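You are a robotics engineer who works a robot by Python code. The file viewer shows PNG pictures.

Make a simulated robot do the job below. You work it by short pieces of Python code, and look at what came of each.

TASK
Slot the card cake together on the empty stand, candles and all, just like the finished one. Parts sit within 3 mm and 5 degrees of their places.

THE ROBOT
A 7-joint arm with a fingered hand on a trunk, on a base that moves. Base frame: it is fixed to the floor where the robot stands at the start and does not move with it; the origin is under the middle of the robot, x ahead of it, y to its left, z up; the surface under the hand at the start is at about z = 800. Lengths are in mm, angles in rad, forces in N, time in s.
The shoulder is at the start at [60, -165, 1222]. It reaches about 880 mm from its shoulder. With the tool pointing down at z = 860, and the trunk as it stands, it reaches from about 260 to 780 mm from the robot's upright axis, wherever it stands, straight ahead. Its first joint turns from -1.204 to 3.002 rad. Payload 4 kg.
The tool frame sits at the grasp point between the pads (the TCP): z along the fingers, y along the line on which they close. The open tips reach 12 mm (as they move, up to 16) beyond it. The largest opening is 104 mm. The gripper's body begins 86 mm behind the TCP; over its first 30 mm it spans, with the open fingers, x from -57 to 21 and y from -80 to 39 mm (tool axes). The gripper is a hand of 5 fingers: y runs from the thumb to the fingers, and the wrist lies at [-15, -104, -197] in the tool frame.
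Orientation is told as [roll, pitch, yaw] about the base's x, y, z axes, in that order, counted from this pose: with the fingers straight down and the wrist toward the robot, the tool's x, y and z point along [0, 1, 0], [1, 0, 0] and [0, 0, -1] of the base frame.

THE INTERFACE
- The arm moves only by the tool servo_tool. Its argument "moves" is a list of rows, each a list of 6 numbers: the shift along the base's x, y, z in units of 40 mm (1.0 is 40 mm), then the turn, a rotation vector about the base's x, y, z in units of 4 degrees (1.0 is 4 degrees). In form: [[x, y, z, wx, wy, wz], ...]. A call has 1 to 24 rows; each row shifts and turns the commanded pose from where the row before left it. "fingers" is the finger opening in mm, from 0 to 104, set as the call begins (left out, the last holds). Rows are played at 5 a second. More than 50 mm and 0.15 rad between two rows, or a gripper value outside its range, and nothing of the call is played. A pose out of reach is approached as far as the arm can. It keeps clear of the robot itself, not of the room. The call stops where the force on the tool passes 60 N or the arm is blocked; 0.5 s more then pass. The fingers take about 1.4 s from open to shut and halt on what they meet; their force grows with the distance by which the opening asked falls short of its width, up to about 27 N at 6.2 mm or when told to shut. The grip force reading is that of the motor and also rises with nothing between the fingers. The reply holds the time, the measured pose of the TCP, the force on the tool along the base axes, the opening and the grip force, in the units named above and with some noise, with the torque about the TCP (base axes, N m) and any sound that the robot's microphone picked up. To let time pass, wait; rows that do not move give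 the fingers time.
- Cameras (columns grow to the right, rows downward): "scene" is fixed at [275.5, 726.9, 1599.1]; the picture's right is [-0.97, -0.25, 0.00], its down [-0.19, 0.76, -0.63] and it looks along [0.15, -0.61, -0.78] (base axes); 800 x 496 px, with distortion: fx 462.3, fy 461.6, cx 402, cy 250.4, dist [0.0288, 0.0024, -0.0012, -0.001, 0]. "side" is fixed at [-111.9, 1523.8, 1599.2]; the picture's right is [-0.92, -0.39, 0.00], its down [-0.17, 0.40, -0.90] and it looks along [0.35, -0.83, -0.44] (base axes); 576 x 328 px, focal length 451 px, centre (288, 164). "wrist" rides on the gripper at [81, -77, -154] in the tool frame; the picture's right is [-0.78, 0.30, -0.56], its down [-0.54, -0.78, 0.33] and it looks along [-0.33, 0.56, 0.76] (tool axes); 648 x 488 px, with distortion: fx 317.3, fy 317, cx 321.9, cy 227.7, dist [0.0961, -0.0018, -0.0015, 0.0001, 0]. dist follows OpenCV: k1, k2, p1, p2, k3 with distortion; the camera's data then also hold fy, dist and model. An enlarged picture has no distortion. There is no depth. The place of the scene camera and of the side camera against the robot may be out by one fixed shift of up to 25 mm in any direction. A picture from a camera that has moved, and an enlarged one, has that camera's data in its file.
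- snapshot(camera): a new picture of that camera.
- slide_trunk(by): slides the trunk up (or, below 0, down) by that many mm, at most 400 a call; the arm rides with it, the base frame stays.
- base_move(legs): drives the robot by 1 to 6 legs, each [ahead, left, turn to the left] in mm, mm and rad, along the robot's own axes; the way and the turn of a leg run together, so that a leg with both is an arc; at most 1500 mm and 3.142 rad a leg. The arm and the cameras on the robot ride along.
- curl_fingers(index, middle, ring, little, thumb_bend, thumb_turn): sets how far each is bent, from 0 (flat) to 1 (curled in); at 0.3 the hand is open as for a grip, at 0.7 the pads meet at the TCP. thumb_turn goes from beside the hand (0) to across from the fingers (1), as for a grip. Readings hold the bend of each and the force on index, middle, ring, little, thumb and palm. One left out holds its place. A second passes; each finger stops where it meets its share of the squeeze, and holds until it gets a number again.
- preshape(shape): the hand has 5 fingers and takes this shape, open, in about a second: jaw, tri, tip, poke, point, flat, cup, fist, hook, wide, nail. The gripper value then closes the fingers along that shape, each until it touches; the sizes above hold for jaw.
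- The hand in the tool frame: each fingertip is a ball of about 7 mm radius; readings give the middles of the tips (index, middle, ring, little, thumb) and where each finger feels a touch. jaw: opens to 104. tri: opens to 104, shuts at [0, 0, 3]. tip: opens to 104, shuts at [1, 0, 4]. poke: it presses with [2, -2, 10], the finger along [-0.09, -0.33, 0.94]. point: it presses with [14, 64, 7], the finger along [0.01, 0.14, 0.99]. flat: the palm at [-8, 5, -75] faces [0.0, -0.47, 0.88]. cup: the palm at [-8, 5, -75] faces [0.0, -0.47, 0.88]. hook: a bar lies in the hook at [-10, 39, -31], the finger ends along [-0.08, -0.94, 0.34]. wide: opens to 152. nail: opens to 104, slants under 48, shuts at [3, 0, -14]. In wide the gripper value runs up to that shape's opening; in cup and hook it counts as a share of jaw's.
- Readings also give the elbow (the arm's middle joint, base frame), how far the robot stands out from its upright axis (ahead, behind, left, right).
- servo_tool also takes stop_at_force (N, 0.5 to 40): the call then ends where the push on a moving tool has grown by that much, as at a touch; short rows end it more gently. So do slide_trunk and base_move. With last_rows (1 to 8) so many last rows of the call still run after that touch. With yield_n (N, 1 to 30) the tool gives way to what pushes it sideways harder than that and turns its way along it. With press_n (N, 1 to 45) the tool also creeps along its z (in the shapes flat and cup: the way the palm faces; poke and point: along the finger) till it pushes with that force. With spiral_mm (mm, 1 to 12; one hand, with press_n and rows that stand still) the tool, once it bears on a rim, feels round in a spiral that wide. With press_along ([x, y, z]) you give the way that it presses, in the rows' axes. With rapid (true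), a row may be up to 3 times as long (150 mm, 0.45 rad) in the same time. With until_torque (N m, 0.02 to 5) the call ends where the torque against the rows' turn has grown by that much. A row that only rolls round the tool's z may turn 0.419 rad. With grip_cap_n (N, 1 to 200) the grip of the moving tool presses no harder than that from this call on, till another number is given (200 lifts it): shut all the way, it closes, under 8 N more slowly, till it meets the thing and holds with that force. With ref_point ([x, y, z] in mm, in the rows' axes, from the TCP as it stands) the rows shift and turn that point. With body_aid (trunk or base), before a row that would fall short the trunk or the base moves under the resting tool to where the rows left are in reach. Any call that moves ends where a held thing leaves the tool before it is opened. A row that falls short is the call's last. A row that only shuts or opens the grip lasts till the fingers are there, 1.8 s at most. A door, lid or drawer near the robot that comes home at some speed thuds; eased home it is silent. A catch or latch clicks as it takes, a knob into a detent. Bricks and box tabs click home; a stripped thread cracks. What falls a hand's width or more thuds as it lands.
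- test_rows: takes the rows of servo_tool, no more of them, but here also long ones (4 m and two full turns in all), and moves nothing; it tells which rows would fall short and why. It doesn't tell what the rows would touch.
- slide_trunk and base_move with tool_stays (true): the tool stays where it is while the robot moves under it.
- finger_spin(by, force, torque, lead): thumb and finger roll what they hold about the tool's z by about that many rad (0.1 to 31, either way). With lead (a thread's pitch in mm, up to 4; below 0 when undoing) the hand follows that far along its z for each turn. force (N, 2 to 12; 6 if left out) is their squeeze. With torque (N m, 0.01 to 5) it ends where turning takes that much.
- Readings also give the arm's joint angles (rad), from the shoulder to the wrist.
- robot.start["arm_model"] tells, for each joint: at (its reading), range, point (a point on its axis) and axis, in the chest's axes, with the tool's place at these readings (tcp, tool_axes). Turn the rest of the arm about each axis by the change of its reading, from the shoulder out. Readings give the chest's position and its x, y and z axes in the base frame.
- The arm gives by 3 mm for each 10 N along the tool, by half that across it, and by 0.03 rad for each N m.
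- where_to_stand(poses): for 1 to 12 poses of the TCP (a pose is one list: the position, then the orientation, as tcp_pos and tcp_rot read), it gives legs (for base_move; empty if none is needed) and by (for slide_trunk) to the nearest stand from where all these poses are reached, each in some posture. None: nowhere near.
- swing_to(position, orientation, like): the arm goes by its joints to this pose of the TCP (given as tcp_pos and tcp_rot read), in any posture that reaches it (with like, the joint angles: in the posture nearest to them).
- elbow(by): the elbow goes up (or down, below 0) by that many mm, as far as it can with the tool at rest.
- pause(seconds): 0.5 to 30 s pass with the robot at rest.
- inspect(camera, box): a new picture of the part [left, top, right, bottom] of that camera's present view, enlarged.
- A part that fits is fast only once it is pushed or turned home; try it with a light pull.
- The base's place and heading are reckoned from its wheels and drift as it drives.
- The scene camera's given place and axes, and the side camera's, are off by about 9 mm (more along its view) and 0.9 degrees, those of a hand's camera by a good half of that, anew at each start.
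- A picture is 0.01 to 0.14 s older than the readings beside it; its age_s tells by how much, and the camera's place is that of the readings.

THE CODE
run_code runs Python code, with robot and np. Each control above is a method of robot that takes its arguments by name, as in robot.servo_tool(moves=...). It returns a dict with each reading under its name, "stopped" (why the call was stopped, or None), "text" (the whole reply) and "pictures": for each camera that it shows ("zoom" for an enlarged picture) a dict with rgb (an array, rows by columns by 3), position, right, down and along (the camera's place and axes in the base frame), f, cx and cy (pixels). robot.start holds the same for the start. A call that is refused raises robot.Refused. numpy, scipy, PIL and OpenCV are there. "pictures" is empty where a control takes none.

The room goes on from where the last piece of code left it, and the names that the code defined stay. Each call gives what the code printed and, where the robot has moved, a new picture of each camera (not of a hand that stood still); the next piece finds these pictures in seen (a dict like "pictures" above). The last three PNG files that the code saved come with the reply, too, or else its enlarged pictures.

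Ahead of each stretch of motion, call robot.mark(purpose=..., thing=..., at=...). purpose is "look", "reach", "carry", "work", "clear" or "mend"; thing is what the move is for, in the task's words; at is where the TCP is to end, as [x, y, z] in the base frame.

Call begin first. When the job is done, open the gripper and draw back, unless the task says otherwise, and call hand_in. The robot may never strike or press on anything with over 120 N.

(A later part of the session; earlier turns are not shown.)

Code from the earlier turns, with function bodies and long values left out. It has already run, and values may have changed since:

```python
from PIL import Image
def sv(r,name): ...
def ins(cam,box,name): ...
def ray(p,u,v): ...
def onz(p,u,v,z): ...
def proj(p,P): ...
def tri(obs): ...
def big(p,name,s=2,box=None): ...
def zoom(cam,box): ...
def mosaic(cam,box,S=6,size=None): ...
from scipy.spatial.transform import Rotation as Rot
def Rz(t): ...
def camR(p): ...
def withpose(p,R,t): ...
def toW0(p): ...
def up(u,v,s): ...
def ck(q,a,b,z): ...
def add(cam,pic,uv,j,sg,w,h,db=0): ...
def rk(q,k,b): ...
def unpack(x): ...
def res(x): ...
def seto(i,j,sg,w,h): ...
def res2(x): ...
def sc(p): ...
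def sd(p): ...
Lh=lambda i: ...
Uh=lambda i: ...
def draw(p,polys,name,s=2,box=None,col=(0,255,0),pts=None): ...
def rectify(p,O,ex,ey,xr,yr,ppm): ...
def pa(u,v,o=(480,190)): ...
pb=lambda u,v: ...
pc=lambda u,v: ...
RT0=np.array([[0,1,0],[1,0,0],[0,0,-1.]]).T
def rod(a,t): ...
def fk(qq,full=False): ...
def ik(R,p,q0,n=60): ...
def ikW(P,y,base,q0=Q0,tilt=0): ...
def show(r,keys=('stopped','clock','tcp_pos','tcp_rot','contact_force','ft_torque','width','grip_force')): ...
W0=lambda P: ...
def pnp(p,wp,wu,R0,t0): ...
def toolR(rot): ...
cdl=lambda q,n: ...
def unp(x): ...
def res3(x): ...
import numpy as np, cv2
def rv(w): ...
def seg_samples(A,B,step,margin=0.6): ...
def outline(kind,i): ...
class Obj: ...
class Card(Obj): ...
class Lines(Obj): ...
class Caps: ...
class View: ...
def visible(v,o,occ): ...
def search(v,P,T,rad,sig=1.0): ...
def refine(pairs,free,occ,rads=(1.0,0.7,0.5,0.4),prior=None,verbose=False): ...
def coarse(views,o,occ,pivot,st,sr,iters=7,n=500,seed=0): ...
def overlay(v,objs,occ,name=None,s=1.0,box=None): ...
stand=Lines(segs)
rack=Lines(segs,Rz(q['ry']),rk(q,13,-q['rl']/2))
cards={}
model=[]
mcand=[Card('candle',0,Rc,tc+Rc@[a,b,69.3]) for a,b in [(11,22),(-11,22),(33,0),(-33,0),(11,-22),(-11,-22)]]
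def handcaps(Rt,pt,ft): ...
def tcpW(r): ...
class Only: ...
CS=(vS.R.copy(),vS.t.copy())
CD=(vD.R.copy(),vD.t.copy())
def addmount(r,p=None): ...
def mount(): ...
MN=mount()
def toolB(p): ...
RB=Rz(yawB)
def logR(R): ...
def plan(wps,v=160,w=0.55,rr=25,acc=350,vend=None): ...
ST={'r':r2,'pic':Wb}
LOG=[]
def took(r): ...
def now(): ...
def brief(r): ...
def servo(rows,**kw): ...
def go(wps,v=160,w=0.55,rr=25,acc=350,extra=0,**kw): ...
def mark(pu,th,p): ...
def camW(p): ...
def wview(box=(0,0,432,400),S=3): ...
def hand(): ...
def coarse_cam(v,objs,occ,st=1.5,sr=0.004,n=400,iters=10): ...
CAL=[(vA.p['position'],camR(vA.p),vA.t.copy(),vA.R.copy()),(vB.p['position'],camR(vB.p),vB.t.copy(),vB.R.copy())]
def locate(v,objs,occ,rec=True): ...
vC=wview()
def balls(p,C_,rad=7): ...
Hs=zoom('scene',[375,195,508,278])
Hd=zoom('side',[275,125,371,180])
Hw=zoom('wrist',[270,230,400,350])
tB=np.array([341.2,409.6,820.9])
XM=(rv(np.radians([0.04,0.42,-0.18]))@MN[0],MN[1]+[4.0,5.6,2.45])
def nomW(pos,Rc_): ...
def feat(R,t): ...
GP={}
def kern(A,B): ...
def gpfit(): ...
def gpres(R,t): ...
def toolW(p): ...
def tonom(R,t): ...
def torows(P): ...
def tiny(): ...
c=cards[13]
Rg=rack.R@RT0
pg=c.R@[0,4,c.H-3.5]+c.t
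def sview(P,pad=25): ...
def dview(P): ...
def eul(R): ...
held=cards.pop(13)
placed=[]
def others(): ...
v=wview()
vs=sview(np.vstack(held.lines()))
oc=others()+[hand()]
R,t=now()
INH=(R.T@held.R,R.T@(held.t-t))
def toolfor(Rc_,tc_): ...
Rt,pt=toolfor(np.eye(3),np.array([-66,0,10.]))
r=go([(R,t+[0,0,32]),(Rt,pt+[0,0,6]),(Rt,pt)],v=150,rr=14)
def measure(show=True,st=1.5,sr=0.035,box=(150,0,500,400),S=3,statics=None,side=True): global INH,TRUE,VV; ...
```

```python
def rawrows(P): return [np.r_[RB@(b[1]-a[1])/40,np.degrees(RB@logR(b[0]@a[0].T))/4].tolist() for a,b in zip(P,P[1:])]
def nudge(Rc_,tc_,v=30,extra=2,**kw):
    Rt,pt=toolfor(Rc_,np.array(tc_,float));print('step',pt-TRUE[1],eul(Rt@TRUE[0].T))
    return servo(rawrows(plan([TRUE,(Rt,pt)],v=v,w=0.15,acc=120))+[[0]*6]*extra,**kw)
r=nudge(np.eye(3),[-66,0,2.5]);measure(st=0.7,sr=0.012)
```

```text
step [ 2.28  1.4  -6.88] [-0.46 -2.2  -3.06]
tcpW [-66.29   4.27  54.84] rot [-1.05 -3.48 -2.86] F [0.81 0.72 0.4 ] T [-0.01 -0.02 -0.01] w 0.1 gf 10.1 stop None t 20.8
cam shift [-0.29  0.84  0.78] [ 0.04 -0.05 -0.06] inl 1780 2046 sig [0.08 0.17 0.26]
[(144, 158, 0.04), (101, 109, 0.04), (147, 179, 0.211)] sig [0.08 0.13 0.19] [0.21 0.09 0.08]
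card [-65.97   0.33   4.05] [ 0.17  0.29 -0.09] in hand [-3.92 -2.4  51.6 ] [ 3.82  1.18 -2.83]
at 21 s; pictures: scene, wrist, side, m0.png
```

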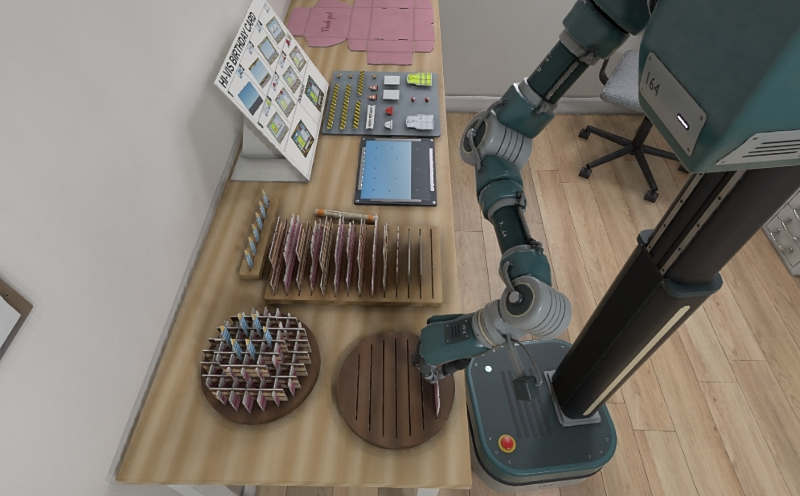

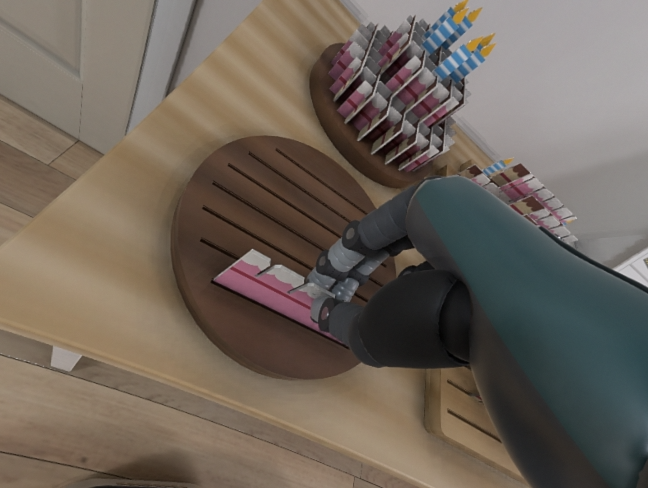

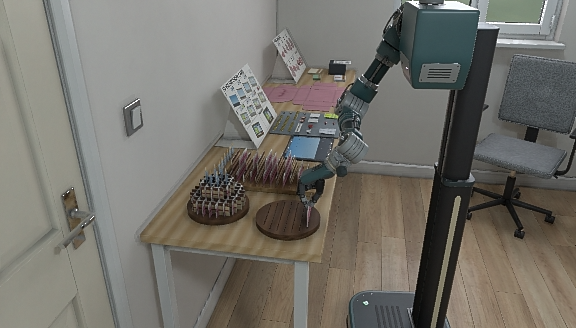

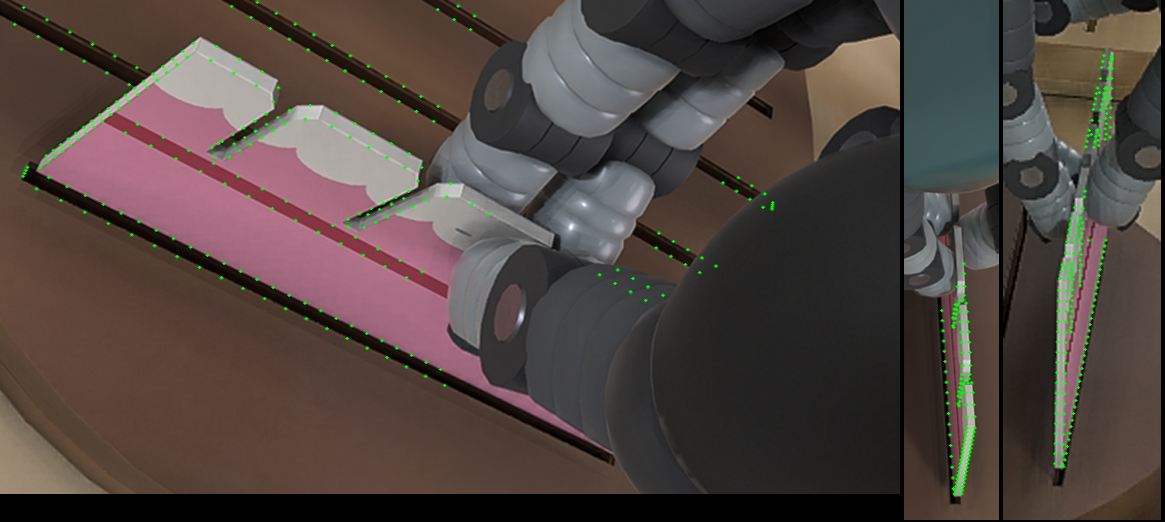

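```python
def descend(Rc_,tc_,first=1.5,step=2.5,force=3.0,**kw):
    Rt,pt=toolfor(Rc_,np.array(tc_,float));R0,t0=TRUE;dz=t0[2]-pt[2]
    n=max(1,int(np.ceil((dz-first)/step)));zs=np.linspace(t0[2]-min(first,dz),pt[2],n+1)
    P=[TRUE]+[(Rt,np.array([pt[0],pt[1],z])) for z in zs];print('step',pt-t0,eul(Rt@R0.T))
    return servo(rawrows(P),stop_at_force=force,**kw)
mark('work','short pink card into its groove',toolfor(np.eye(3),np.array([-66,0,-10.]))[1])
r=descend(np.eye(3),[-66,0,-10],step=2.1);held.zmin=1;measure(st=0.7,sr=0.012)
```

```text
step [ -0.29  -0.18 -14.07] [-0.17 -0.29  0.09]
tcpW [-66.48   5.51  46.08] rot [-0.78 -3.93 -2.91] F [-0.5 -0.7  0.8] T [ 0.01 -0.02 -0.01] w 0.1 gf 9.6 stop stopped in row 7: the force on the tool changed by as much as was asked; the commanded pose now lies on the row's line, as far along as the tool got t 22.8
cam shift [ 0.4   0.49 -0.86] [-0.12 -0.03 -0.05] inl 1734 2015 sig [0.08 0.18 0.25]
[(54, 116, 0.051), (49, 77, 0.074), (63, 122, 0.259)] sig [0.21 0.34 0.35] [0.47 0.23 0.12]
card [-65.36   3.05  -7.15] [ 2.8   0.99 -1.01] in hand [-1.79 -2.81 52.56] [ 5.01  3.66 -1.83]
at 23 s; pictures: scene, wrist, side, m1.png
```

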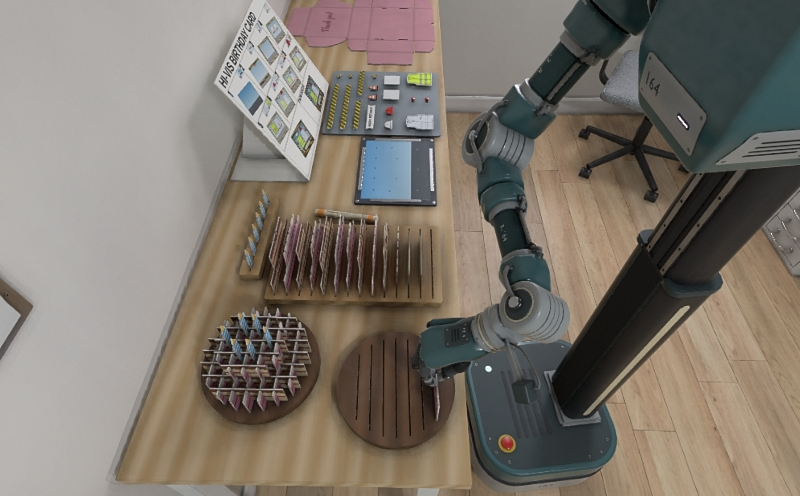

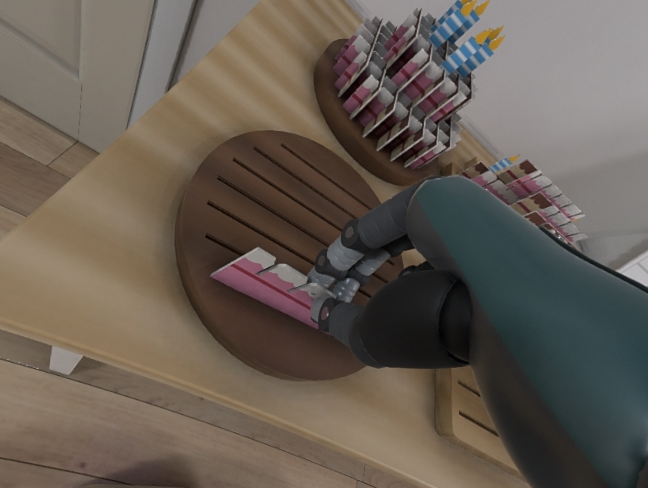

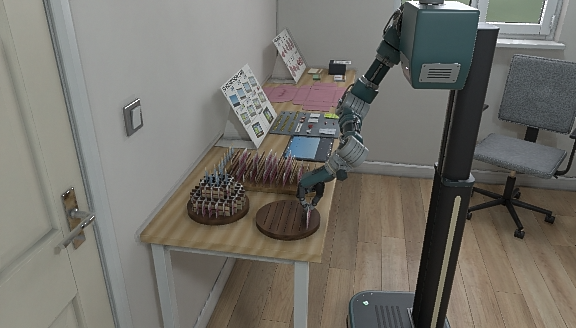

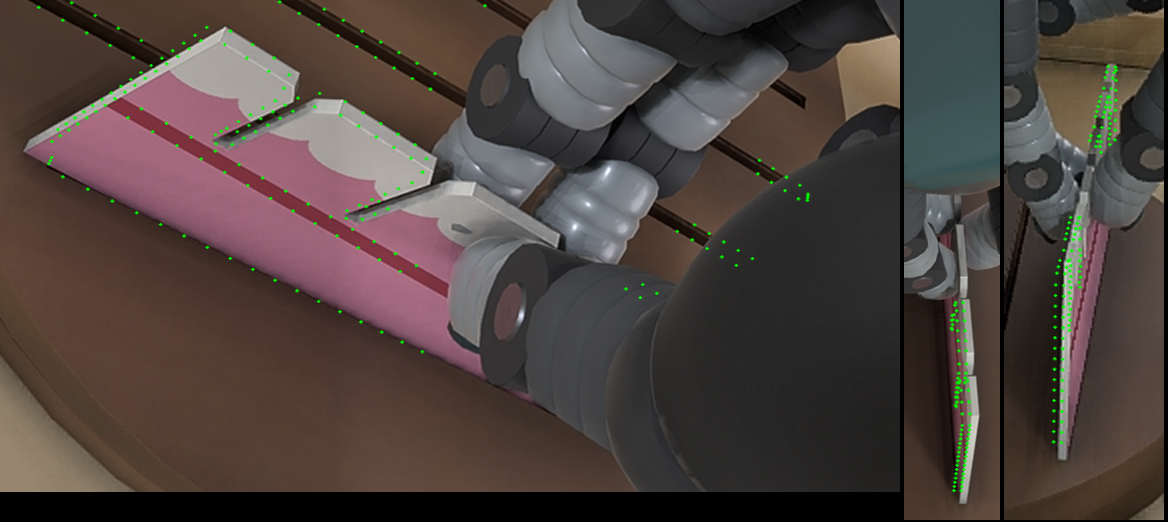

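```python
oc=others()+[handcaps(*TRUE,ST['r']['fingertips'])]
best=None;R0,t0=held.R.copy(),held.t.copy()
for ang in (2,4,6):
    Rx=rv([np.radians(ang),0,0]);held.R=Rx@R0;held.t=Rx@(t0-TRUE[1])+TRUE[1]
    mu,S=coarse(VV,held,oc,TRUE[1],1.2,0.02);s,sg=refine([(x,held) for x in VV],[held],oc,rads=(0.6,0.4,0.3))
    print(S,s,held.t,np.degrees(Rot.from_matrix(held.R).as_euler('xyz')))
    if best is None or S>best[0]: best=(S,held.R.copy(),held.t.copy())
held.R,held.t=best[1:];INH=(TRUE[0].T@held.R,TRUE[0].T@(held.t-TRUE[1]));print(TRUE[1],eul(TRUE[0]@RT0.T),INH[1],eul(INH[0]@RT0))
print('corners',held.R@[0,Lh(3),0]+held.t,held.R@[0,-Lh(3),0]+held.t)
for pos,Rc_,t,R in CAL[-5:]:
    Rt=R@XM[0].T;print(t-Rt@XM[1],eul(Rt@RT0.T),nomW(pos,Rc_)[1])
for l in LOG: print(np.array(l['joint angles']).tolist(),l['chest position'],l['robot x, y, heading'])
P=np.vstack(held.lines());x=VV[0];uv=x.pr(P);overlay(x,[held,stand],oc+[held],'a.png',2,np.r_[uv.min(0)-25,uv.max(0)+25]);
```

```text
2.182007755602756 [(72, 116, 0.088), (47, 77, 0.068), (61, 119, 0.304)] [-64.55   4.16  -8.33] [ 5.22  0.26 -0.57]
2.3212601294506996 [(109, 127, 0.03), (84, 90, 0.039), (113, 139, 0.207)] [-65.64   5.07  -5.67] [5.19 0.2  0.11]
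2.0673648576385797 [(86, 124, 0.077), (42, 86, 0.128), (78, 127, 0.28)] [-66.02   5.32  -7.08] [6.07 1.46 0.03]
[-66.08   5.62  45.45] [-0.91 -3.96 -2.95] [ 0.19 -3.08 51.03] [ 4.3   6.09 -2.88]
corners [-65.73  63.03  -0.41] [-65.54 -52.9  -10.94]
[ -78.65 -262.17   57.19] [ 0.03 -0.01 -2.51] [ -78.03 -262.33   57.2 ]
[ -77.21 -261.81   36.65] [ 0.08  0.53 -2.03] [ -76.5  -260.31   35.93]
[-69.06   3.52  60.9 ] [-0.56 -1.55  0.42] [-67.03   5.03  60.19]
[-66.53   5.12  55.63] [-1.01 -3.53 -2.92] [-64.23   5.76  54.12]
[-66.08   5.62  45.45] [-0.91 -3.96 -2.95] [-64.23   6.55  44.87]
[0.469, 0.873, -1.51, 2.166, -0.131, -1.372, 1.672] [-19.0, 123.5, 1369.7] [-26.2, 125.5, 0.348]
[0.469, 0.873, -1.51, 2.166, -0.131, -1.372, 1.672] [-19.0, 123.5, 1369.7] [-26.2, 125.5, 0.348]
[0.454, 0.855, -1.511, 2.101, -0.141, -1.319, 1.677] [-19.0, 123.5, 1369.7] [-26.2, 125.5, 0.348]
[0.454, 0.855, -1.511, 2.1, -0.141, -1.319, 1.677] [-18.9, 123.6, 1369.7] [-26.2, 125.5, 0.348]
[0.552, 0.079, -1.524, 1.663, -0.119, -1.641, 1.58] [-20.3, 126.7, 1369.8] [-26.2, 125.5, 0.348]
[0.536, 0.049, -1.529, 1.616, -0.169, -1.667, 1.627] [-20.5, 126.9, 1369.8] [-26.2, 125.5, 0.348]
[0.524, 0.045, -1.536, 1.585, -0.187, -1.639, 1.639] [-20.6, 126.6, 1369.7] [-26.2, 125.5, 0.348]
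at 23 s; pictures: a.png
```

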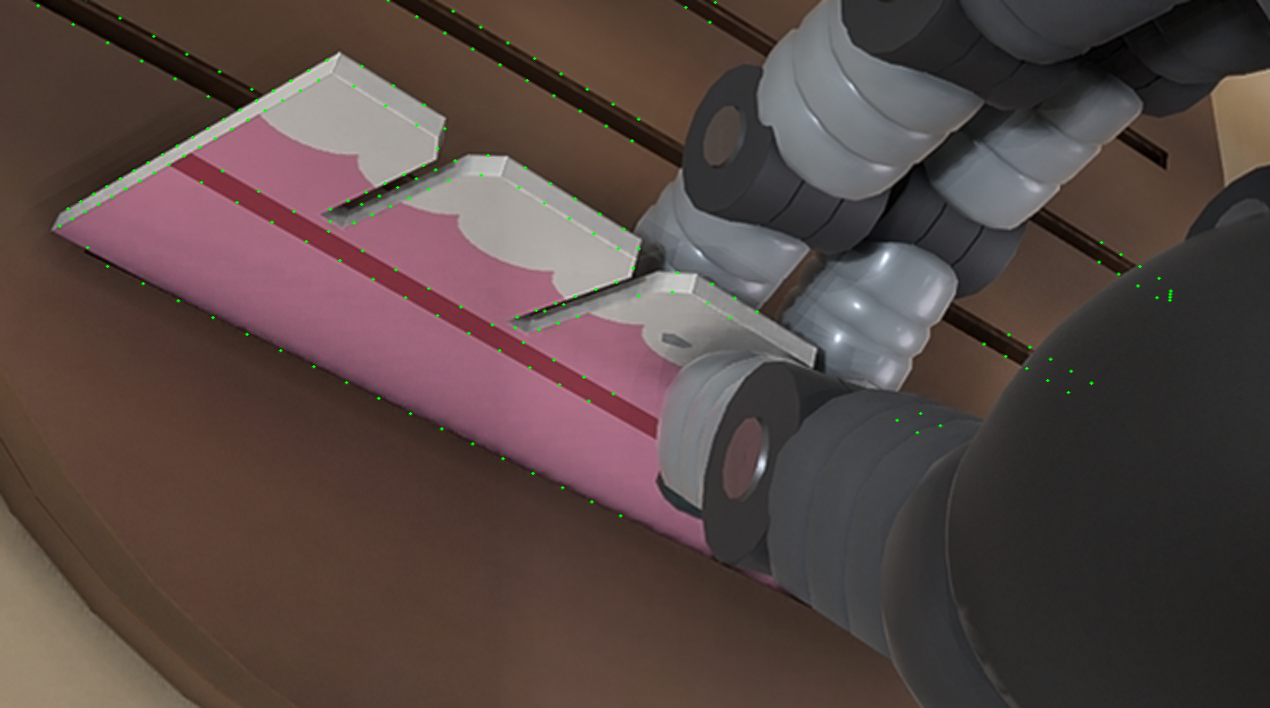

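```python
def cardpath(poses,**kw):
    P=[TRUE]+[toolfor(R_,t_) for R_,t_ in poses];print('total',P[-1][1]-P[0][1],eul(P[-1][0]@P[0][0].T));return servo(rawrows(P),**kw)
def tilted(a,L,th,bc,zc,lean=0):
    R=rv([np.radians(th),0,0])@rv([0,np.radians(lean),0]);return R,np.array([a,bc,zc])-R@[0,-L,0]
L=Lh(3)
ps=[tilted(-65.9,L,5.2,-54.5,-9.9),tilted(-66,L,5.2,-56.8,-9.7),tilted(-66,L,5.0,-58.2,-9.7),tilted(-66,L,4.2,-58.5,-9.7),tilted(-66,L,3,-58.6,-9.7),tilted(-66,L,1.5,-58.5,-9.9),tilted(-66,L,0,-58.3,-10.3),tilted(-66,L,0,-58.3,-10.3)]
mark('mend','short pink card into its groove',toolfor(*ps[-1])[1])
r=cardpath(ps,stop_at_force=6);measure(st=1.0,sr=0.025)
```

```text
total [-0.55 -0.54 -4.89] [-5.19 -0.21 -0.1 ]
tcpW [-66.35   3.75  40.39] rot [-6.3  -4.28 -2.85] F [0.22 0.05 1.2 ] T [ 0.05 -0.    0.  ] w 0.1 gf 9.7 stop None t 24.6
cam shift [-0.54  1.08  0.12] [0.04 0.05 0.04] inl 1717 2022 sig [0.08 0.17 0.24]
[(105, 119, 0.036), (72, 82, 0.04), (113, 142, 0.205)] sig [0.16 0.19 0.22] [0.28 0.17 0.09]
card [-65.55  -0.26 -10.48] [-0.16 -0.91  0.02] in hand [ 0.33 -2.27 51.1 ] [ 3.32  6.12 -2.8 ]
at 25 s; pictures: scene, wrist, side, m0.png
```

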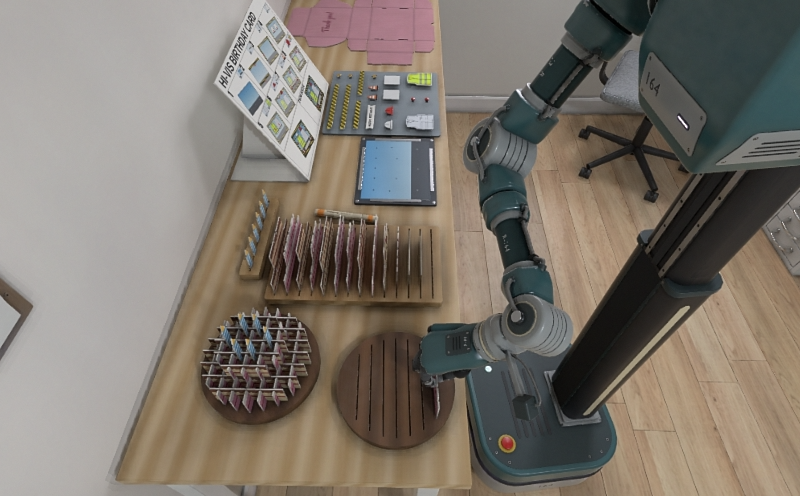

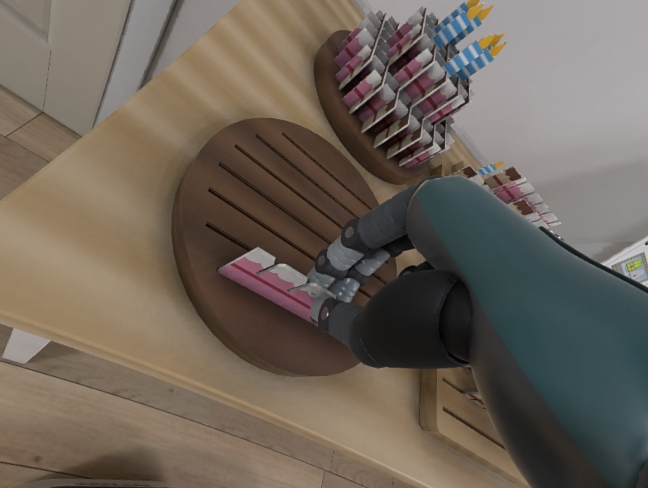

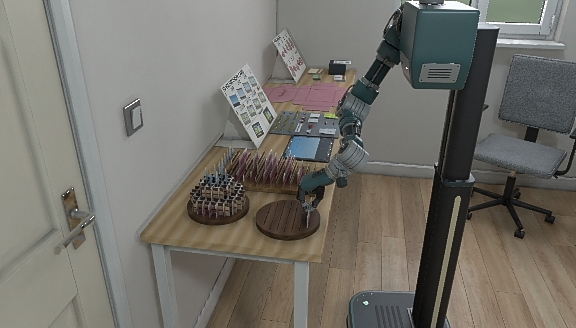

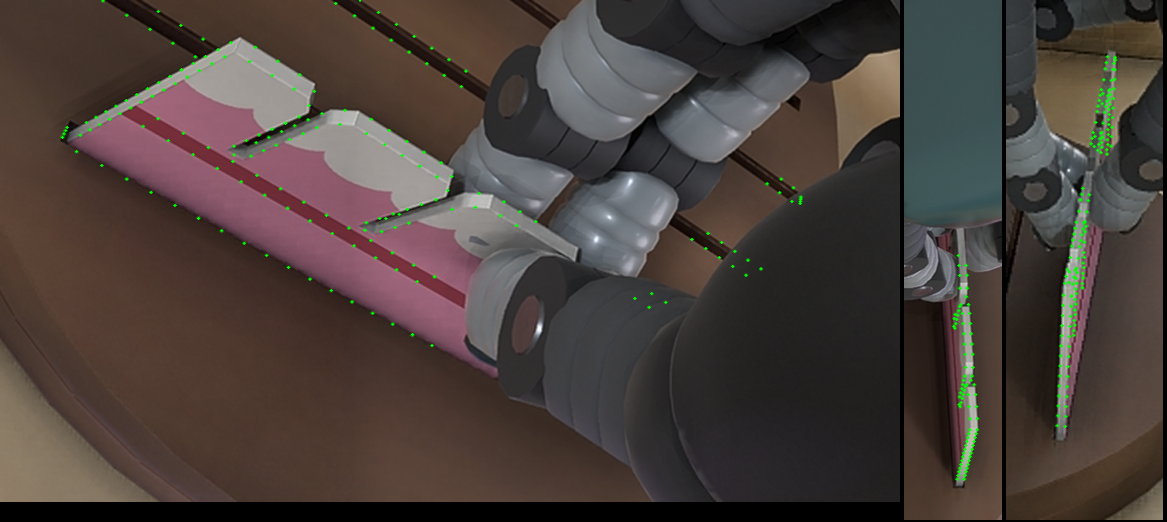

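```python
Rt=vC.R@XM[0].T;tt=vC.t-Rt@XM[1];hw=withpose(Hw,vC.R,vC.t)
fs=lambda u,v:(sc(Hs),260+u/4,230+v/4); fd=lambda u,v:(sd(Hd),200+(u-720)/4,170+v/4); fw=lambda u,v:(hw,40+(u-1440)/1.25,v/1.25)
for nm,o in [('iDIP',[fs(137,373),fd(853,259),fw(1745,91)]),('iPIP',[fs(51,201),fd(805,112)]),('tIP',[fs(700,251),fd(1171,217),fw(1716,511)])]:
    X,e=tri(o);print(nm,Rt.T@(X-tt),e)
hs=zoom('scene',[385,300,518,383]);hd=zoom('side',[280,160,376,215])
big(hs,'a.png',1.5,(100,80,600,499));big(hd,'b.png',2.5,(80,40,400,328))
big(Hs,'c.png',2,(150,50,600,450))
```

```text
iDIP [17.48 20.9  -9.52] [0.21, 0.18, 0.13]
iPIP [ 19.48  28.68 -33.72] [0.06, 0.06]
tIP [  8.6  -24.83 -16.37] [0.2, 0.26, 0.11]
at 25 s; pictures: a.png, b.png, c.png
```

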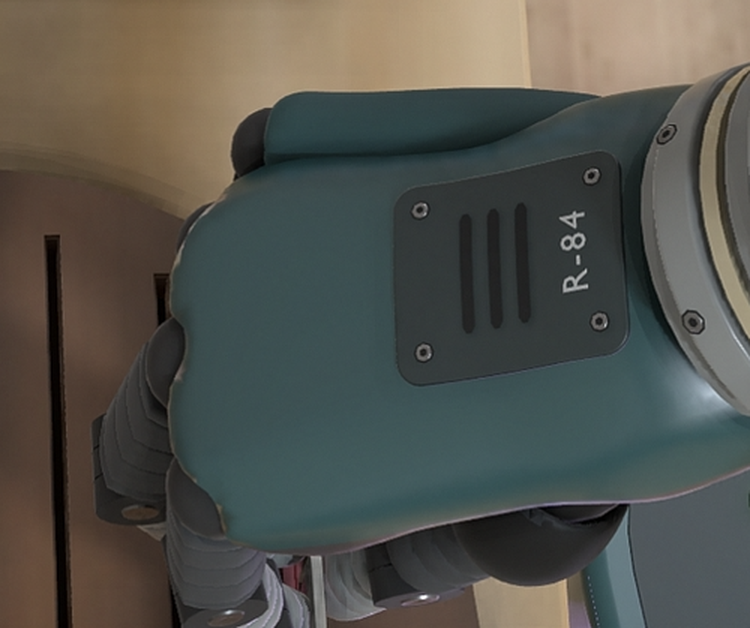

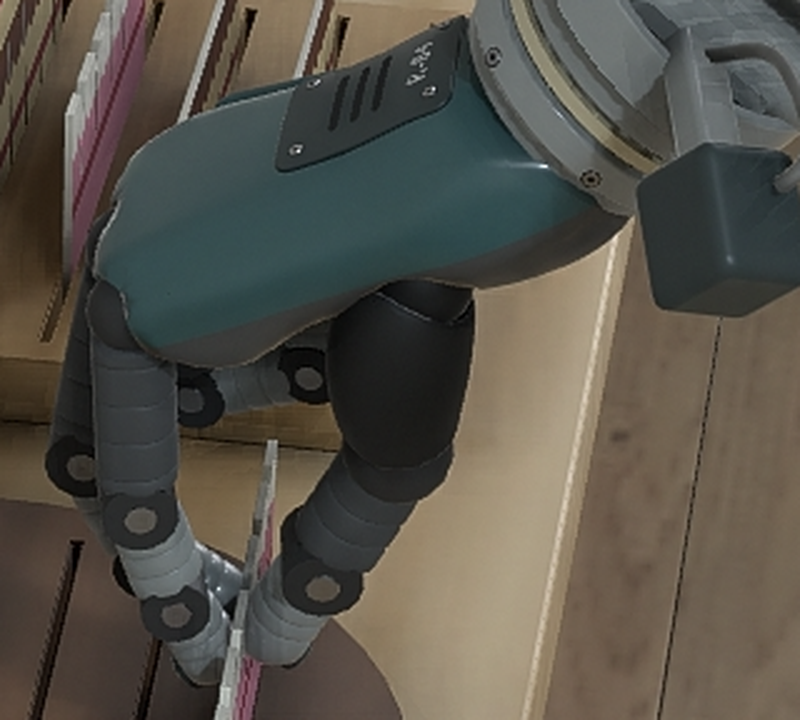

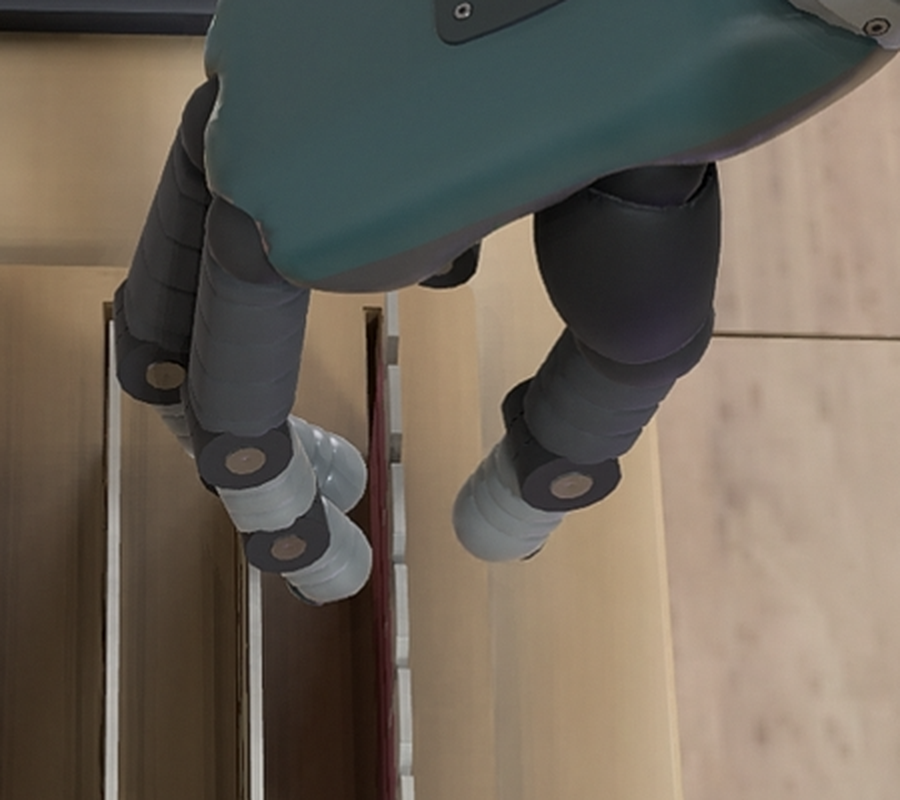

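```python
from scipy.ndimage import distance_transform_edt
def handmodel(op):
    c=op/14.;f=lambda a,b:np.array(a,float)*(1-c)+np.array(b,float)*c
    it,idp,ipp,ik_=f([8.2,7,3.3],[9,14.4,4]),f([9.5,16,-9.2],[10,20.9,-9.5]),f([11.5,26.5,-33],[11.5,28.7,-33.7]),np.array([14,24,-78.])
    mt,md,mp,mk=f([-8.7,7,3.5],[-8.7,14.4,5]),f([-9,18,-9],[-9,23,-9.5]),f([-9,33,-34],[-9,36,-35]),np.array([-8,26,-82.])
    tt,ti,tm=f([0,-7,2.7],[0,-14.4,3]),f([0,-19.5,-15],[0,-24.8,-16.4]),f([0,-36,-44],[0,-38,-45])
    A=np.array
    return [(it,idp,7.2),(idp,ipp,7.7),(ipp,ik_,8.7),(mt,md,7.2),(md,mp,7.7),(mp,mk,8.7),(tt,ti,7.8),(ti,tm,9),(A([0,-35,-55.]),A([0,-32,-85.]),15),
      (it+[0,6,2],it+[0,7,0.5],2.2),(mt+[0,6,2],mt+[0,7,0.5],2.2),(tt+[0,-6.5,2],tt+[0,-7.5,0.5],2.2),
      (A([-26,22,-45.]),A([-25,-3,-45.]),8.5),(A([-26,22,-45.]),A([-28,24,-82.]),8.5),(A([-40,18,-53.]),A([-38,-4,-53.]),8),(A([-42,18,-53.]),A([-46,18,-85.]),8)]+[(A([x,15,-88.]),A([x,-60,-130.]),17) for x in (6,-18,-41)]
def spheres(caps):
    P=[];r=[];n=[]
    for j,(a,b,rr) in enumerate(caps):
        k=max(2,int(np.linalg.norm(b-a)/2)+1);P+=list(np.linspace(a,b,k));r+=[rr]*k;n+=[j]*k
    return np.array(P),np.array(r),np.array(n)
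DT={}
def cdist(c,P):
    key=(c.kind,abs(c.i))
    if key not in DT: DT[key]=distance_transform_edt(c.mask[::2,::2]==0)*0.2
    p=(P-c.t)@c.R;u=(p[:,1]+95)*5;v=(p[:,2]+5)*5;uc=u.clip(0,949);vc=v.clip(0,549)
    d2=DT[key][vc.astype(int),uc.astype(int)]+np.hypot(u-uc,v-vc)*0.2
    return np.hypot(d2,np.maximum(np.abs(p[:,0])-1,0))
NAMES=['idx3','idx2','idx1','mid3','mid2','mid1','th3','th2','thenar','inail','mnail','tnail','ring','ring1','lit','lit1','palm','palm','palm']
def clear(R,t,op,objs,caps=None):
    P,r,n=spheres(caps or handmodel(op));P=P@R.T+t;best=(99,None,None)
    for o in objs:
        d=cdist(o,P)-r;j=d.argmin()
        if d[j]<best[0]: best=(round(float(d[j]),1),NAMES[n[j]],(o.kind,o.i,np.round(o.t[:2]).tolist()))
    return best
NAT=rv(np.radians([0,-3.7,0]))@rv(np.radians([0,0,-2.7]))
def grasp(c,u,d,phi=0,nat=1.0):
    N=rv(logR(NAT)*nat);R=c.R@rv([np.radians(phi),0,0])@N@RT0;return R,c.R@[0,u,c.H-d]+c.t-R@[0,0.5,3.2]
c=cards[10];ob=[o for k,o in cards.items() if k!=10]
for phi in (20,25,30,35,45):
    for u,d in ((-47.5,8),(-47.5,9),(-48.5,9.5)):
        R,t=grasp(c,u,d,phi);tipsc=((np.array([[8.2,7,3.3],[-8.7,7,3.5]])@R.T+t-c.t)@c.R)[:,1:]-[0,c.H]
        print(phi,u,d,tipsc.ravel(),clear(R,t,8,ob),clear(R,t,0,ob)[0])
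for k in (1,3,5,6,8):
    c=cards[k];ob=[o for j,o in cards.items() if j!=k]
    for d in (4,6): print(k,d,[clear(*grasp(c,4,d,0,nat),8,ob) for nat in (0,1)])
```

```text
20 -47.5 8 [-40.21  -4.98 -55.99 -10.99] (1.7, 'tnail', ('brown', 3, [-30.0, -268.0])) 5.3
20 -47.5 9 [-40.21  -5.98 -55.99 -11.99] (1.6, 'th3', ('brown', 3, [-30.0, -268.0])) 4.7
20 -48.5 9.5 [-41.21  -6.48 -56.99 -12.49] (1.4, 'th3', ('brown', 3, [-30.0, -268.0])) 4.3
25 -47.5 8 [-40.5   -4.36 -55.69 -11.72] (1.7, 'tnail', ('brown', 3, [-30.0, -268.0])) 4.9
25 -47.5 9 [-40.5   -5.36 -55.69 -12.72] (1.6, 'th3', ('brown', 3, [-30.0, -268.0])) 4.1
25 -48.5 9.5 [-41.5   -5.86 -56.69 -13.22] (1.2, 'th3', ('brown', 3, [-30.0, -268.0])) 3.8
30 -47.5 8 [-40.84  -3.76 -55.34 -12.42] (1.8, 'tnail', ('brown', 3, [-30.0, -268.0])) 4.0
30 -47.5 9 [-40.84  -4.76 -55.34 -13.42] (1.5, 'th3', ('brown', 3, [-30.0, -268.0])) 3.3
30 -48.5 9.5 [-41.84  -5.26 -56.34 -13.92] (1.1, 'th3', ('brown', 3, [-30.0, -268.0])) 3.0
35 -47.5 8 [-41.24  -3.2  -54.92 -13.08] (1.3, 'mid2', ('brown', 2, [18.0, -270.0])) 3.0
35 -47.5 9 [-41.24  -4.2  -54.92 -14.08] (0.6, 'mid2', ('brown', 2, [18.0, -270.0])) 2.4
35 -48.5 9.5 [-42.24  -4.7  -55.92 -14.58] (0.2, 'mid2', ('brown', 2, [18.0, -270.0])) 2.2
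45 -47.5 8 [-42.17  -2.18 -53.93 -14.3 ] (-0.7, 'mid2', ('brown', 2, [18.0, -270.0])) 1.4
45 -47.5 9 [-42.17  -3.18 -53.93 -15.3 ] (-1.3, 'mid2', ('brown', 2, [18.0, -270.0])) 0.8
45 -48.5 9.5 [-43.17  -3.68 -54.93 -15.8 ] (-1.7, 'mid2', ('brown', 2, [18.0, -270.0])) 0.5
1 4 [(0.7, 'th3', ('brown', 2, [185.0, -276.0])), (0.2, 'th3', ('brown', 2, [185.0, -276.0]))]
1 6 [(-0.5, 'th3', ('brown', 2, [185.0, -276.0])), (-1.6, 'tnail', ('brown', 2, [185.0, -276.0]))]
3 4 [(0.5, 'th3', ('brown', 0, [137.0, -274.0])), (0.2, 'th3', ('brown', 0, [137.0, -274.0]))]
3 6 [(-0.7, 'th3', ('brown', 0, [137.0, -274.0])), (-1.6, 'tnail', ('brown', 0, [137.0, -274.0]))]
5 4 [(-2.1, 'th3', ('pink', 2, [89.0, -270.0])), (-3.3, 'th3', ('pink', 2, [89.0, -270.0]))]
5 6 [(-3.0, 'th3', ('pink', 2, [89.0, -270.0])), (-4.5, 'th3', ('pink', 2, [89.0, -270.0]))]
6 4 [(-2.2, 'mid3', ('pink', 1, [114.0, -274.0])), (-1.1, 'mid3', ('pink', 1, [114.0, -274.0]))]
6 6 [(-3.2, 'mid3', ('pink', 1, [114.0, -274.0])), (-2.2, 'mid3', ('pink', 1, [114.0, -274.0]))]
8 4 [(0.6, 'th3', ('brown', 2, [18.0, -270.0])), (0.1, 'th3', ('brown', 2, [18.0, -270.0]))]
8 6 [(-0.6, 'th3', ('brown', 2, [18.0, -270.0])), (-1.8, 'tnail', ('brown', 2, [18.0, -270.0]))]
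at 25 s; pictures: none, as the robot has not moved
```

```python
def check(P,op,objs,carry=False):
    best=(99,)
    for a,b in zip(P,P[1:]):
        n=max(1,int(np.linalg.norm(b[1]-a[1])/6))
        for s in (np.arange(n)+1)/n:
            R=rv(logR(b[0]@a[0].T)*s)@a[0];t=a[1]*(1-s)+b[1]*s;near=[o for o in objs if np.linalg.norm(o.t[:2]-t[:2])<260]
            c_=clear(R,t,op,near)
            if c_[0]<best[0]: best=c_+(t.round(0).tolist(),)
            if carry:
                X=held.X[::3]@(R@INH[0]).T+R@INH[1]+t
                for o in near:
                    d=cdist(o,X).min()
                    if d<best[0]: best=(round(float(d),1),'card',(o.kind,o.i,np.round(o.t[:2]).tolist()),t.round(0).tolist())
    return best
def go2(wps,op,objs,v=170,w=0.6,rr=25,acc=380,extra=0,carry=False,minc=0.0,dry=False,**kw):
    R0,t0=now()
    P=plan([(R0,t0)]+wps,v,w,rr,acc);c_=check(P,op,objs,carry);print('rows',len(P)-1,'clear',c_)
    if dry: return P
    assert c_[0]>=minc
    rows=torows(P)+[[0]*6]*extra;assert len(rows)<=24
    return servo(rows,**kw)
placed.append(held);first=held
c=cards[10];Rg,pg=grasp(c,-47.5,8,20);back=-Rg[:,2];print(pg,eul(Rg@RT0.T))
mark('clear','short pink card',TRUE[1]+[0,0,35])
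r=servo([[0]*6]*2,fingers=8);print(r['fingertips'])
R,t=now()
mark('reach','second short pink card',pg)
wps=[(R,t+[0,0,45]),(Rg,pg+back*70+[0,0,5]),(Rg,pg+back*16)]
r=go2(wps,8,list(cards.values()),rr=[25,35],extra=1);print(r['fingertips'],pg+back*16);tiny()
```

```text
[  -8.9  -317.36   35.1 ] [20.09 -3.51 -5.56]
tcpW [-66.77   4.98  40.3 ] rot [-6.2  -4.24 -2.8 ] F [-0.6   0.47  0.1 ] T [-0.05 -0.02  0.03] w 7.2 gf 0.2 stop None t 26.3
[[7.8, 10.6, 3.5], [-9.6, 10.4, 3.3], [-24.2, -7.1, -56.0], [-36.6, -7.7, -62.2], [-0.8, -10.3, 3.3]]
rows 16 clear (2.3, 'mid3', ('pink', 3, [-6.0, -269.0]), [-10.0, -323.0, 50.0])
tcpW [ -10.27 -324.6    45.9 ] rot [20.1  -3.36 -5.39] F [-0.45  0.64 -0.2 ] T [ 0.    0.01 -0.03] w 7.3 gf 0.1 stop None t 29.9
[[7.8, 10.6, 3.5], [-9.6, 10.4, 3.3], [-24.2, -7.1, -56.0], [-36.6, -7.7, -62.2], [-0.8, -10.3, 3.3]] [ -10.13 -322.79   50.09]
at 30 s; pictures: scene, wrist, side, t0.png
```

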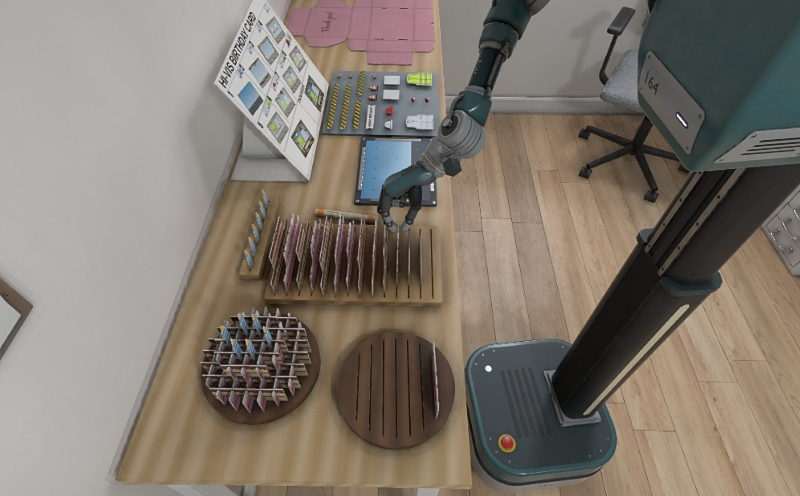

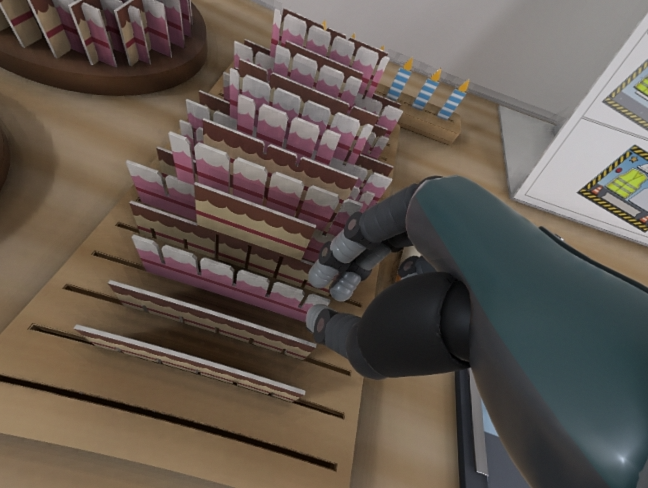

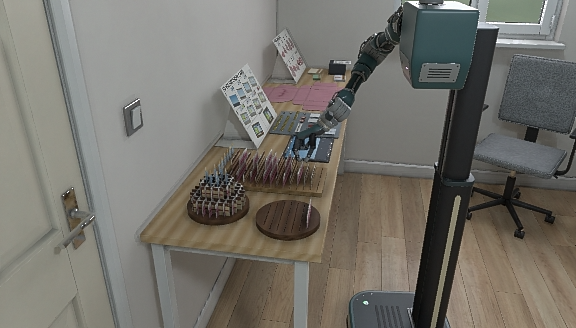

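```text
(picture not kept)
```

```python
def where(box=(90,30,420,400),S=3,objs=None):
    global TRUE,VV
    v=wview(box,S);locate(v,objs or list(cards.values())+[rack],others()+[hand()]);gpfit()
    Rt=v.R@XM[0].T;TRUE=(Rt,v.t-Rt@XM[1]);VV=[v];print('true',TRUE[1],eul(Rt@RT0.T));tiny()
where()
print(GP['Y'][:,:3])
for l in LOG[-4:]: print(l['tcp_pos'],l['tcp_rot'],np.array(l['joint angles']).tolist(),l['chest position'],l['trunk travel left (down, up)'])
first.zmin=1;P=np.vstack(first.lines());V=[sview(P),dview(P)]
print(refine([(x,first) for x in V],[first],others(),rads=(1.2,0.8,0.5)),first.t,eul(first.R))
```

```text
cam shift [ 1.13 -0.    1.19] [ 0.07  0.16 -0.02] inl 2202 2694 sig [0.05 0.1  0.07]
true [  -9.63 -324.43   46.83] [20.16 -3.2  -5.45]
[[ 1.44 -0.63  0.39]
 [ 0.14 -0.57 -0.11]
 [-0.62  0.16 -0.01]
 [-0.7  -1.5   0.72]
 [-2.03 -1.5   0.72]
 [-2.3  -0.64  1.52]
 [-1.85 -0.93  0.58]
 [-2.7   0.2   0.97]
 [ 0.07 -0.27  1.59]]
[277.0, 398.9, 865.1] [-0.015, -0.066, 0.21] [0.524, 0.045, -1.536, 1.585, -0.187, -1.639, 1.639] [-20.6, 126.6, 1369.7] [-865.0, 45.0]
[277.0, 397.4, 861.2] [-0.108, -0.076, 0.215] [0.529, -0.005, -1.548, 1.518, -0.187, -1.696, 1.593] [-20.8, 127.3, 1370.7] [-865.0, 45.0]
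[276.1, 398.5, 859.8] [-0.108, -0.074, 0.215] [0.527, -0.007, -1.548, 1.517, -0.187, -1.695, 1.593] [-20.8, 127.0, 1370.7] [-865.0, 45.0]
[414.4, 94.3, 867.7] [0.352, -0.039, 0.155] [0.368, 1.117, -1.314, 1.977, -0.202, -0.693, 1.957] [-19.4, 122.8, 1369.8] [-865.0, 45.0]
([(139, 185, 0.062), (99, 175, 0.234)], array([0.18, 0.59, 0.59, 0.01, 0.  , 0.  ])) [-65.27   1.37 -14.88] [ 2.09 -0.67 -0.2 ]
at 30 s; pictures: t0.png
```

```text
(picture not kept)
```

```python
def fitplaced(c,V,R0,t0,st=0.8,sr=(0.004,0.025,0.004),oc=None,pri=None):
    c.R=np.array(R0,float);c.t=np.array(t0,float);oc=oc or others()
    coarse(V,c,oc,c.t+[0,0,5],st,np.array(sr));s,sg=refine([(x,c) for x in V],[c],oc,rads=(0.6,0.4),prior=pri)
    print(c.kind,c.i,c.t,np.degrees(Rot.from_matrix(c.R).as_euler('xyz')),s)
fitplaced(first,V,np.eye(3),[-66,0,-10.4])
ims=[]
for x in V:
    uv=x.pr(P);b=np.r_[uv.min(0)-35,uv.max(0)+35];im=overlay(x,[first],others(),None,1,b);ims.append(overlay(x,[first],others(),None,900/im.shape[0],b)[:898])
Image.fromarray(np.hstack(ims)).save('a.png')
```

```text
pink 3 [-65.46   0.77 -10.09] [ 0.37  0.02 -0.06] [(158, 192, 0.034), (123, 181, 0.097)]
at 30 s; pictures: a.png
```

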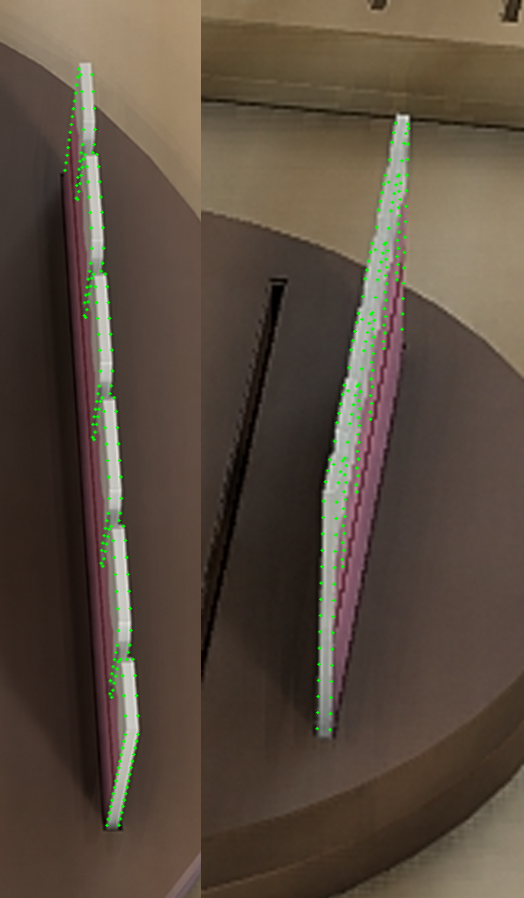

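```python
CMD=[np.eye(3),np.zeros(3)];ROWS=[]
def servo(rows,**kw):
    r=robot.servo_tool(moves=rows,**kw);ROWS.append((np.array(rows),kw,len(LOG)));took(r);brief(r);return r
def step_to(Rt,pt,v=40,extra=0,**kw):
    print('step',pt-TRUE[1],eul(Rt@TRUE[0].T));return servo(rawrows(plan([TRUE,(Rt,pt)],v=v,w=0.2,acc=200))+[[0]*6]*extra,**kw)
first.R=rv([0,np.radians(0.0),0]);first.t=np.array([-65.6,0.2,-10.4])
r=step_to(Rg,pg);where();print('err',TRUE[1]-pg,eul(TRUE[0]@Rg.T))
print(((np.array([[8.2,7,3.3],[-8.7,7,3.5],[0,-7,2.7]])@TRUE[0].T+TRUE[1]-c.t)@c.R)-[0,0,c.H],clear(*TRUE,8,[o for k,o in cards.items() if k!=10]))
```

```text
step [  0.73   7.07 -11.74] [-0.09 -0.27 -0.17]
tcpW [  -8.92 -316.57   37.36] rot [20.17 -3.86 -5.91] F [0.3  0.34 0.  ] T [-0.01 -0.01  0.  ] w 7.3 gf 0.1 stop None t 30.8
cam shift [ 1.18 -0.3   0.58] [0.02 0.07 0.09] inl 1998 2509 sig [0.05 0.1  0.07]
true [  -7.9  -316.71   37.84] [20.18 -3.77 -5.84]
err [1.   0.65 2.74] [ 0.1  -0.22 -0.31]
[[  7.89 -39.56  -2.2 ]
 [  7.05 -55.32  -8.24]
 [ -6.52 -46.44  -5.15]] (3.0, 'idx2', ('brown', 2, [18.0, -270.0]))
at 31 s; pictures: scene, wrist, side, t1.png
```

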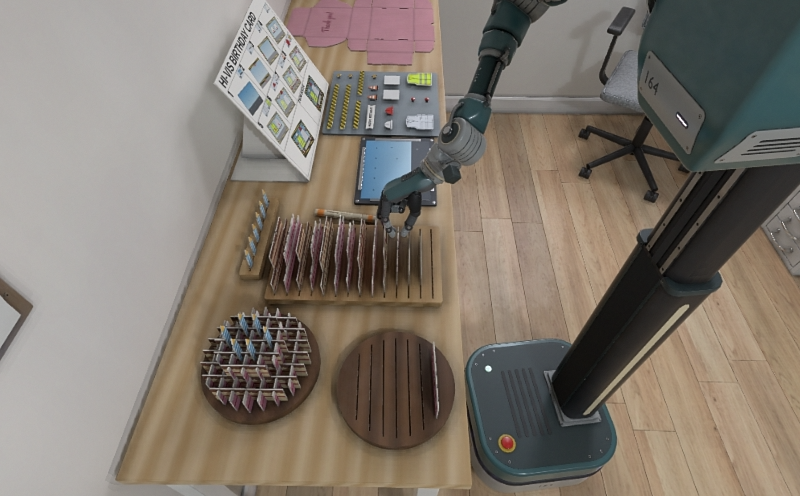

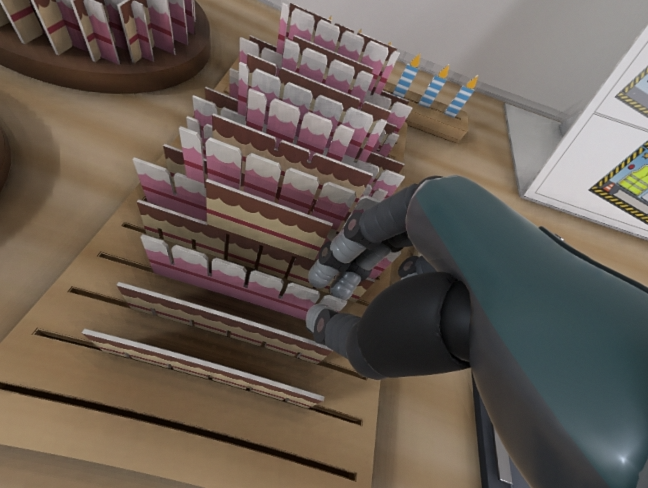

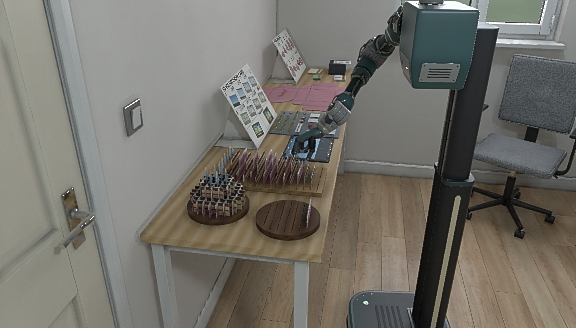

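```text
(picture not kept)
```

```python
r=step_to(Rg,pg,v=20)
r=servo([[0]*6]*3,fingers=0,grip_cap_n=10);print(r['fingertips'],r['finger forces'])
def took_hold(k,box=(60,30,420,420)):
    global held,INH
    held=cards.pop(k);v=wview(box);locate(v,list(cards.values())+[rack],others()+[held,hand()]);gpfit()
    Rt=v.R@XM[0].T;tt=v.t-Rt@XM[1];globals()['TRUE']=(Rt,tt)
    vs=sview(np.vstack(held.lines()));oc=others()+[handcaps(Rt,tt,ST['r']['fingertips'])]
    coarse([v,vs],held,oc,held.t+[0,0,6],0.6,np.array([0.005,0.025,0.005]));s,sg=refine([(v,held),(vs,held)],[held],oc,rads=(0.6,0.4))
    INH=(Rt.T@held.R,Rt.T@(held.t-tt));held.zmin=None
    print(s,'true',tt,'card',held.t,eul(held.R),'in hand',INH[1],eul(INH[0]@RT0))
    print('tips',(((np.array([[8.2,7,3.3],[-8.7,7,3.5],[0,-7,2.7]])@Rt.T+tt-held.t)@held.R)-[0,0,held.H]).ravel());tiny()
took_hold(10)
```

```text
step [-1.   -0.65 -2.74] [-0.1   0.22  0.31]
tcpW [ -10.03 -317.28   36.86] rot [19.74 -3.71 -5.34] F [-0.08 -0.29  0.8 ] T [-0.02 -0.05  0.01] w 7.3 gf 0.3 stop None t 31.5
tcpW [  -9.97 -317.19   36.53] rot [19.74 -3.69 -5.34] F [0.62 0.77 0.2 ] T [ 0.05 -0.    0.03] w 0.9 gf 10.0 stop None t 33.2
[[7.2, 6.1, 4.1], [-9.5, 7.0, 3.1], [-25.0, -5.1, -64.2], [-35.3, -7.0, -68.9], [0.5, -5.6, 1.1]] [4.0, 4.0, 0.0, 0.1, 7.8, 0.0]
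cam shift [ 0.65  0.75 -1.69] [-0.01  0.05  0.01] inl 1630 2290 sig [0.05 0.1  0.07]
[(170, 206, 0.032), (169, 169, 0.046)] true [  -9.48 -316.46   34.78] card [  -6.35 -269.87  -14.41] [-0.46 -0.96 -2.48] in hand [27.2  -3.92 62.  ] [  2.24 -20.21  -3.07]
tips [  7.24 -38.65  -6.21   6.48 -54.42 -12.25  -7.13 -45.71  -8.89]
at 33 s; pictures: scene, wrist, side, t1.png
```

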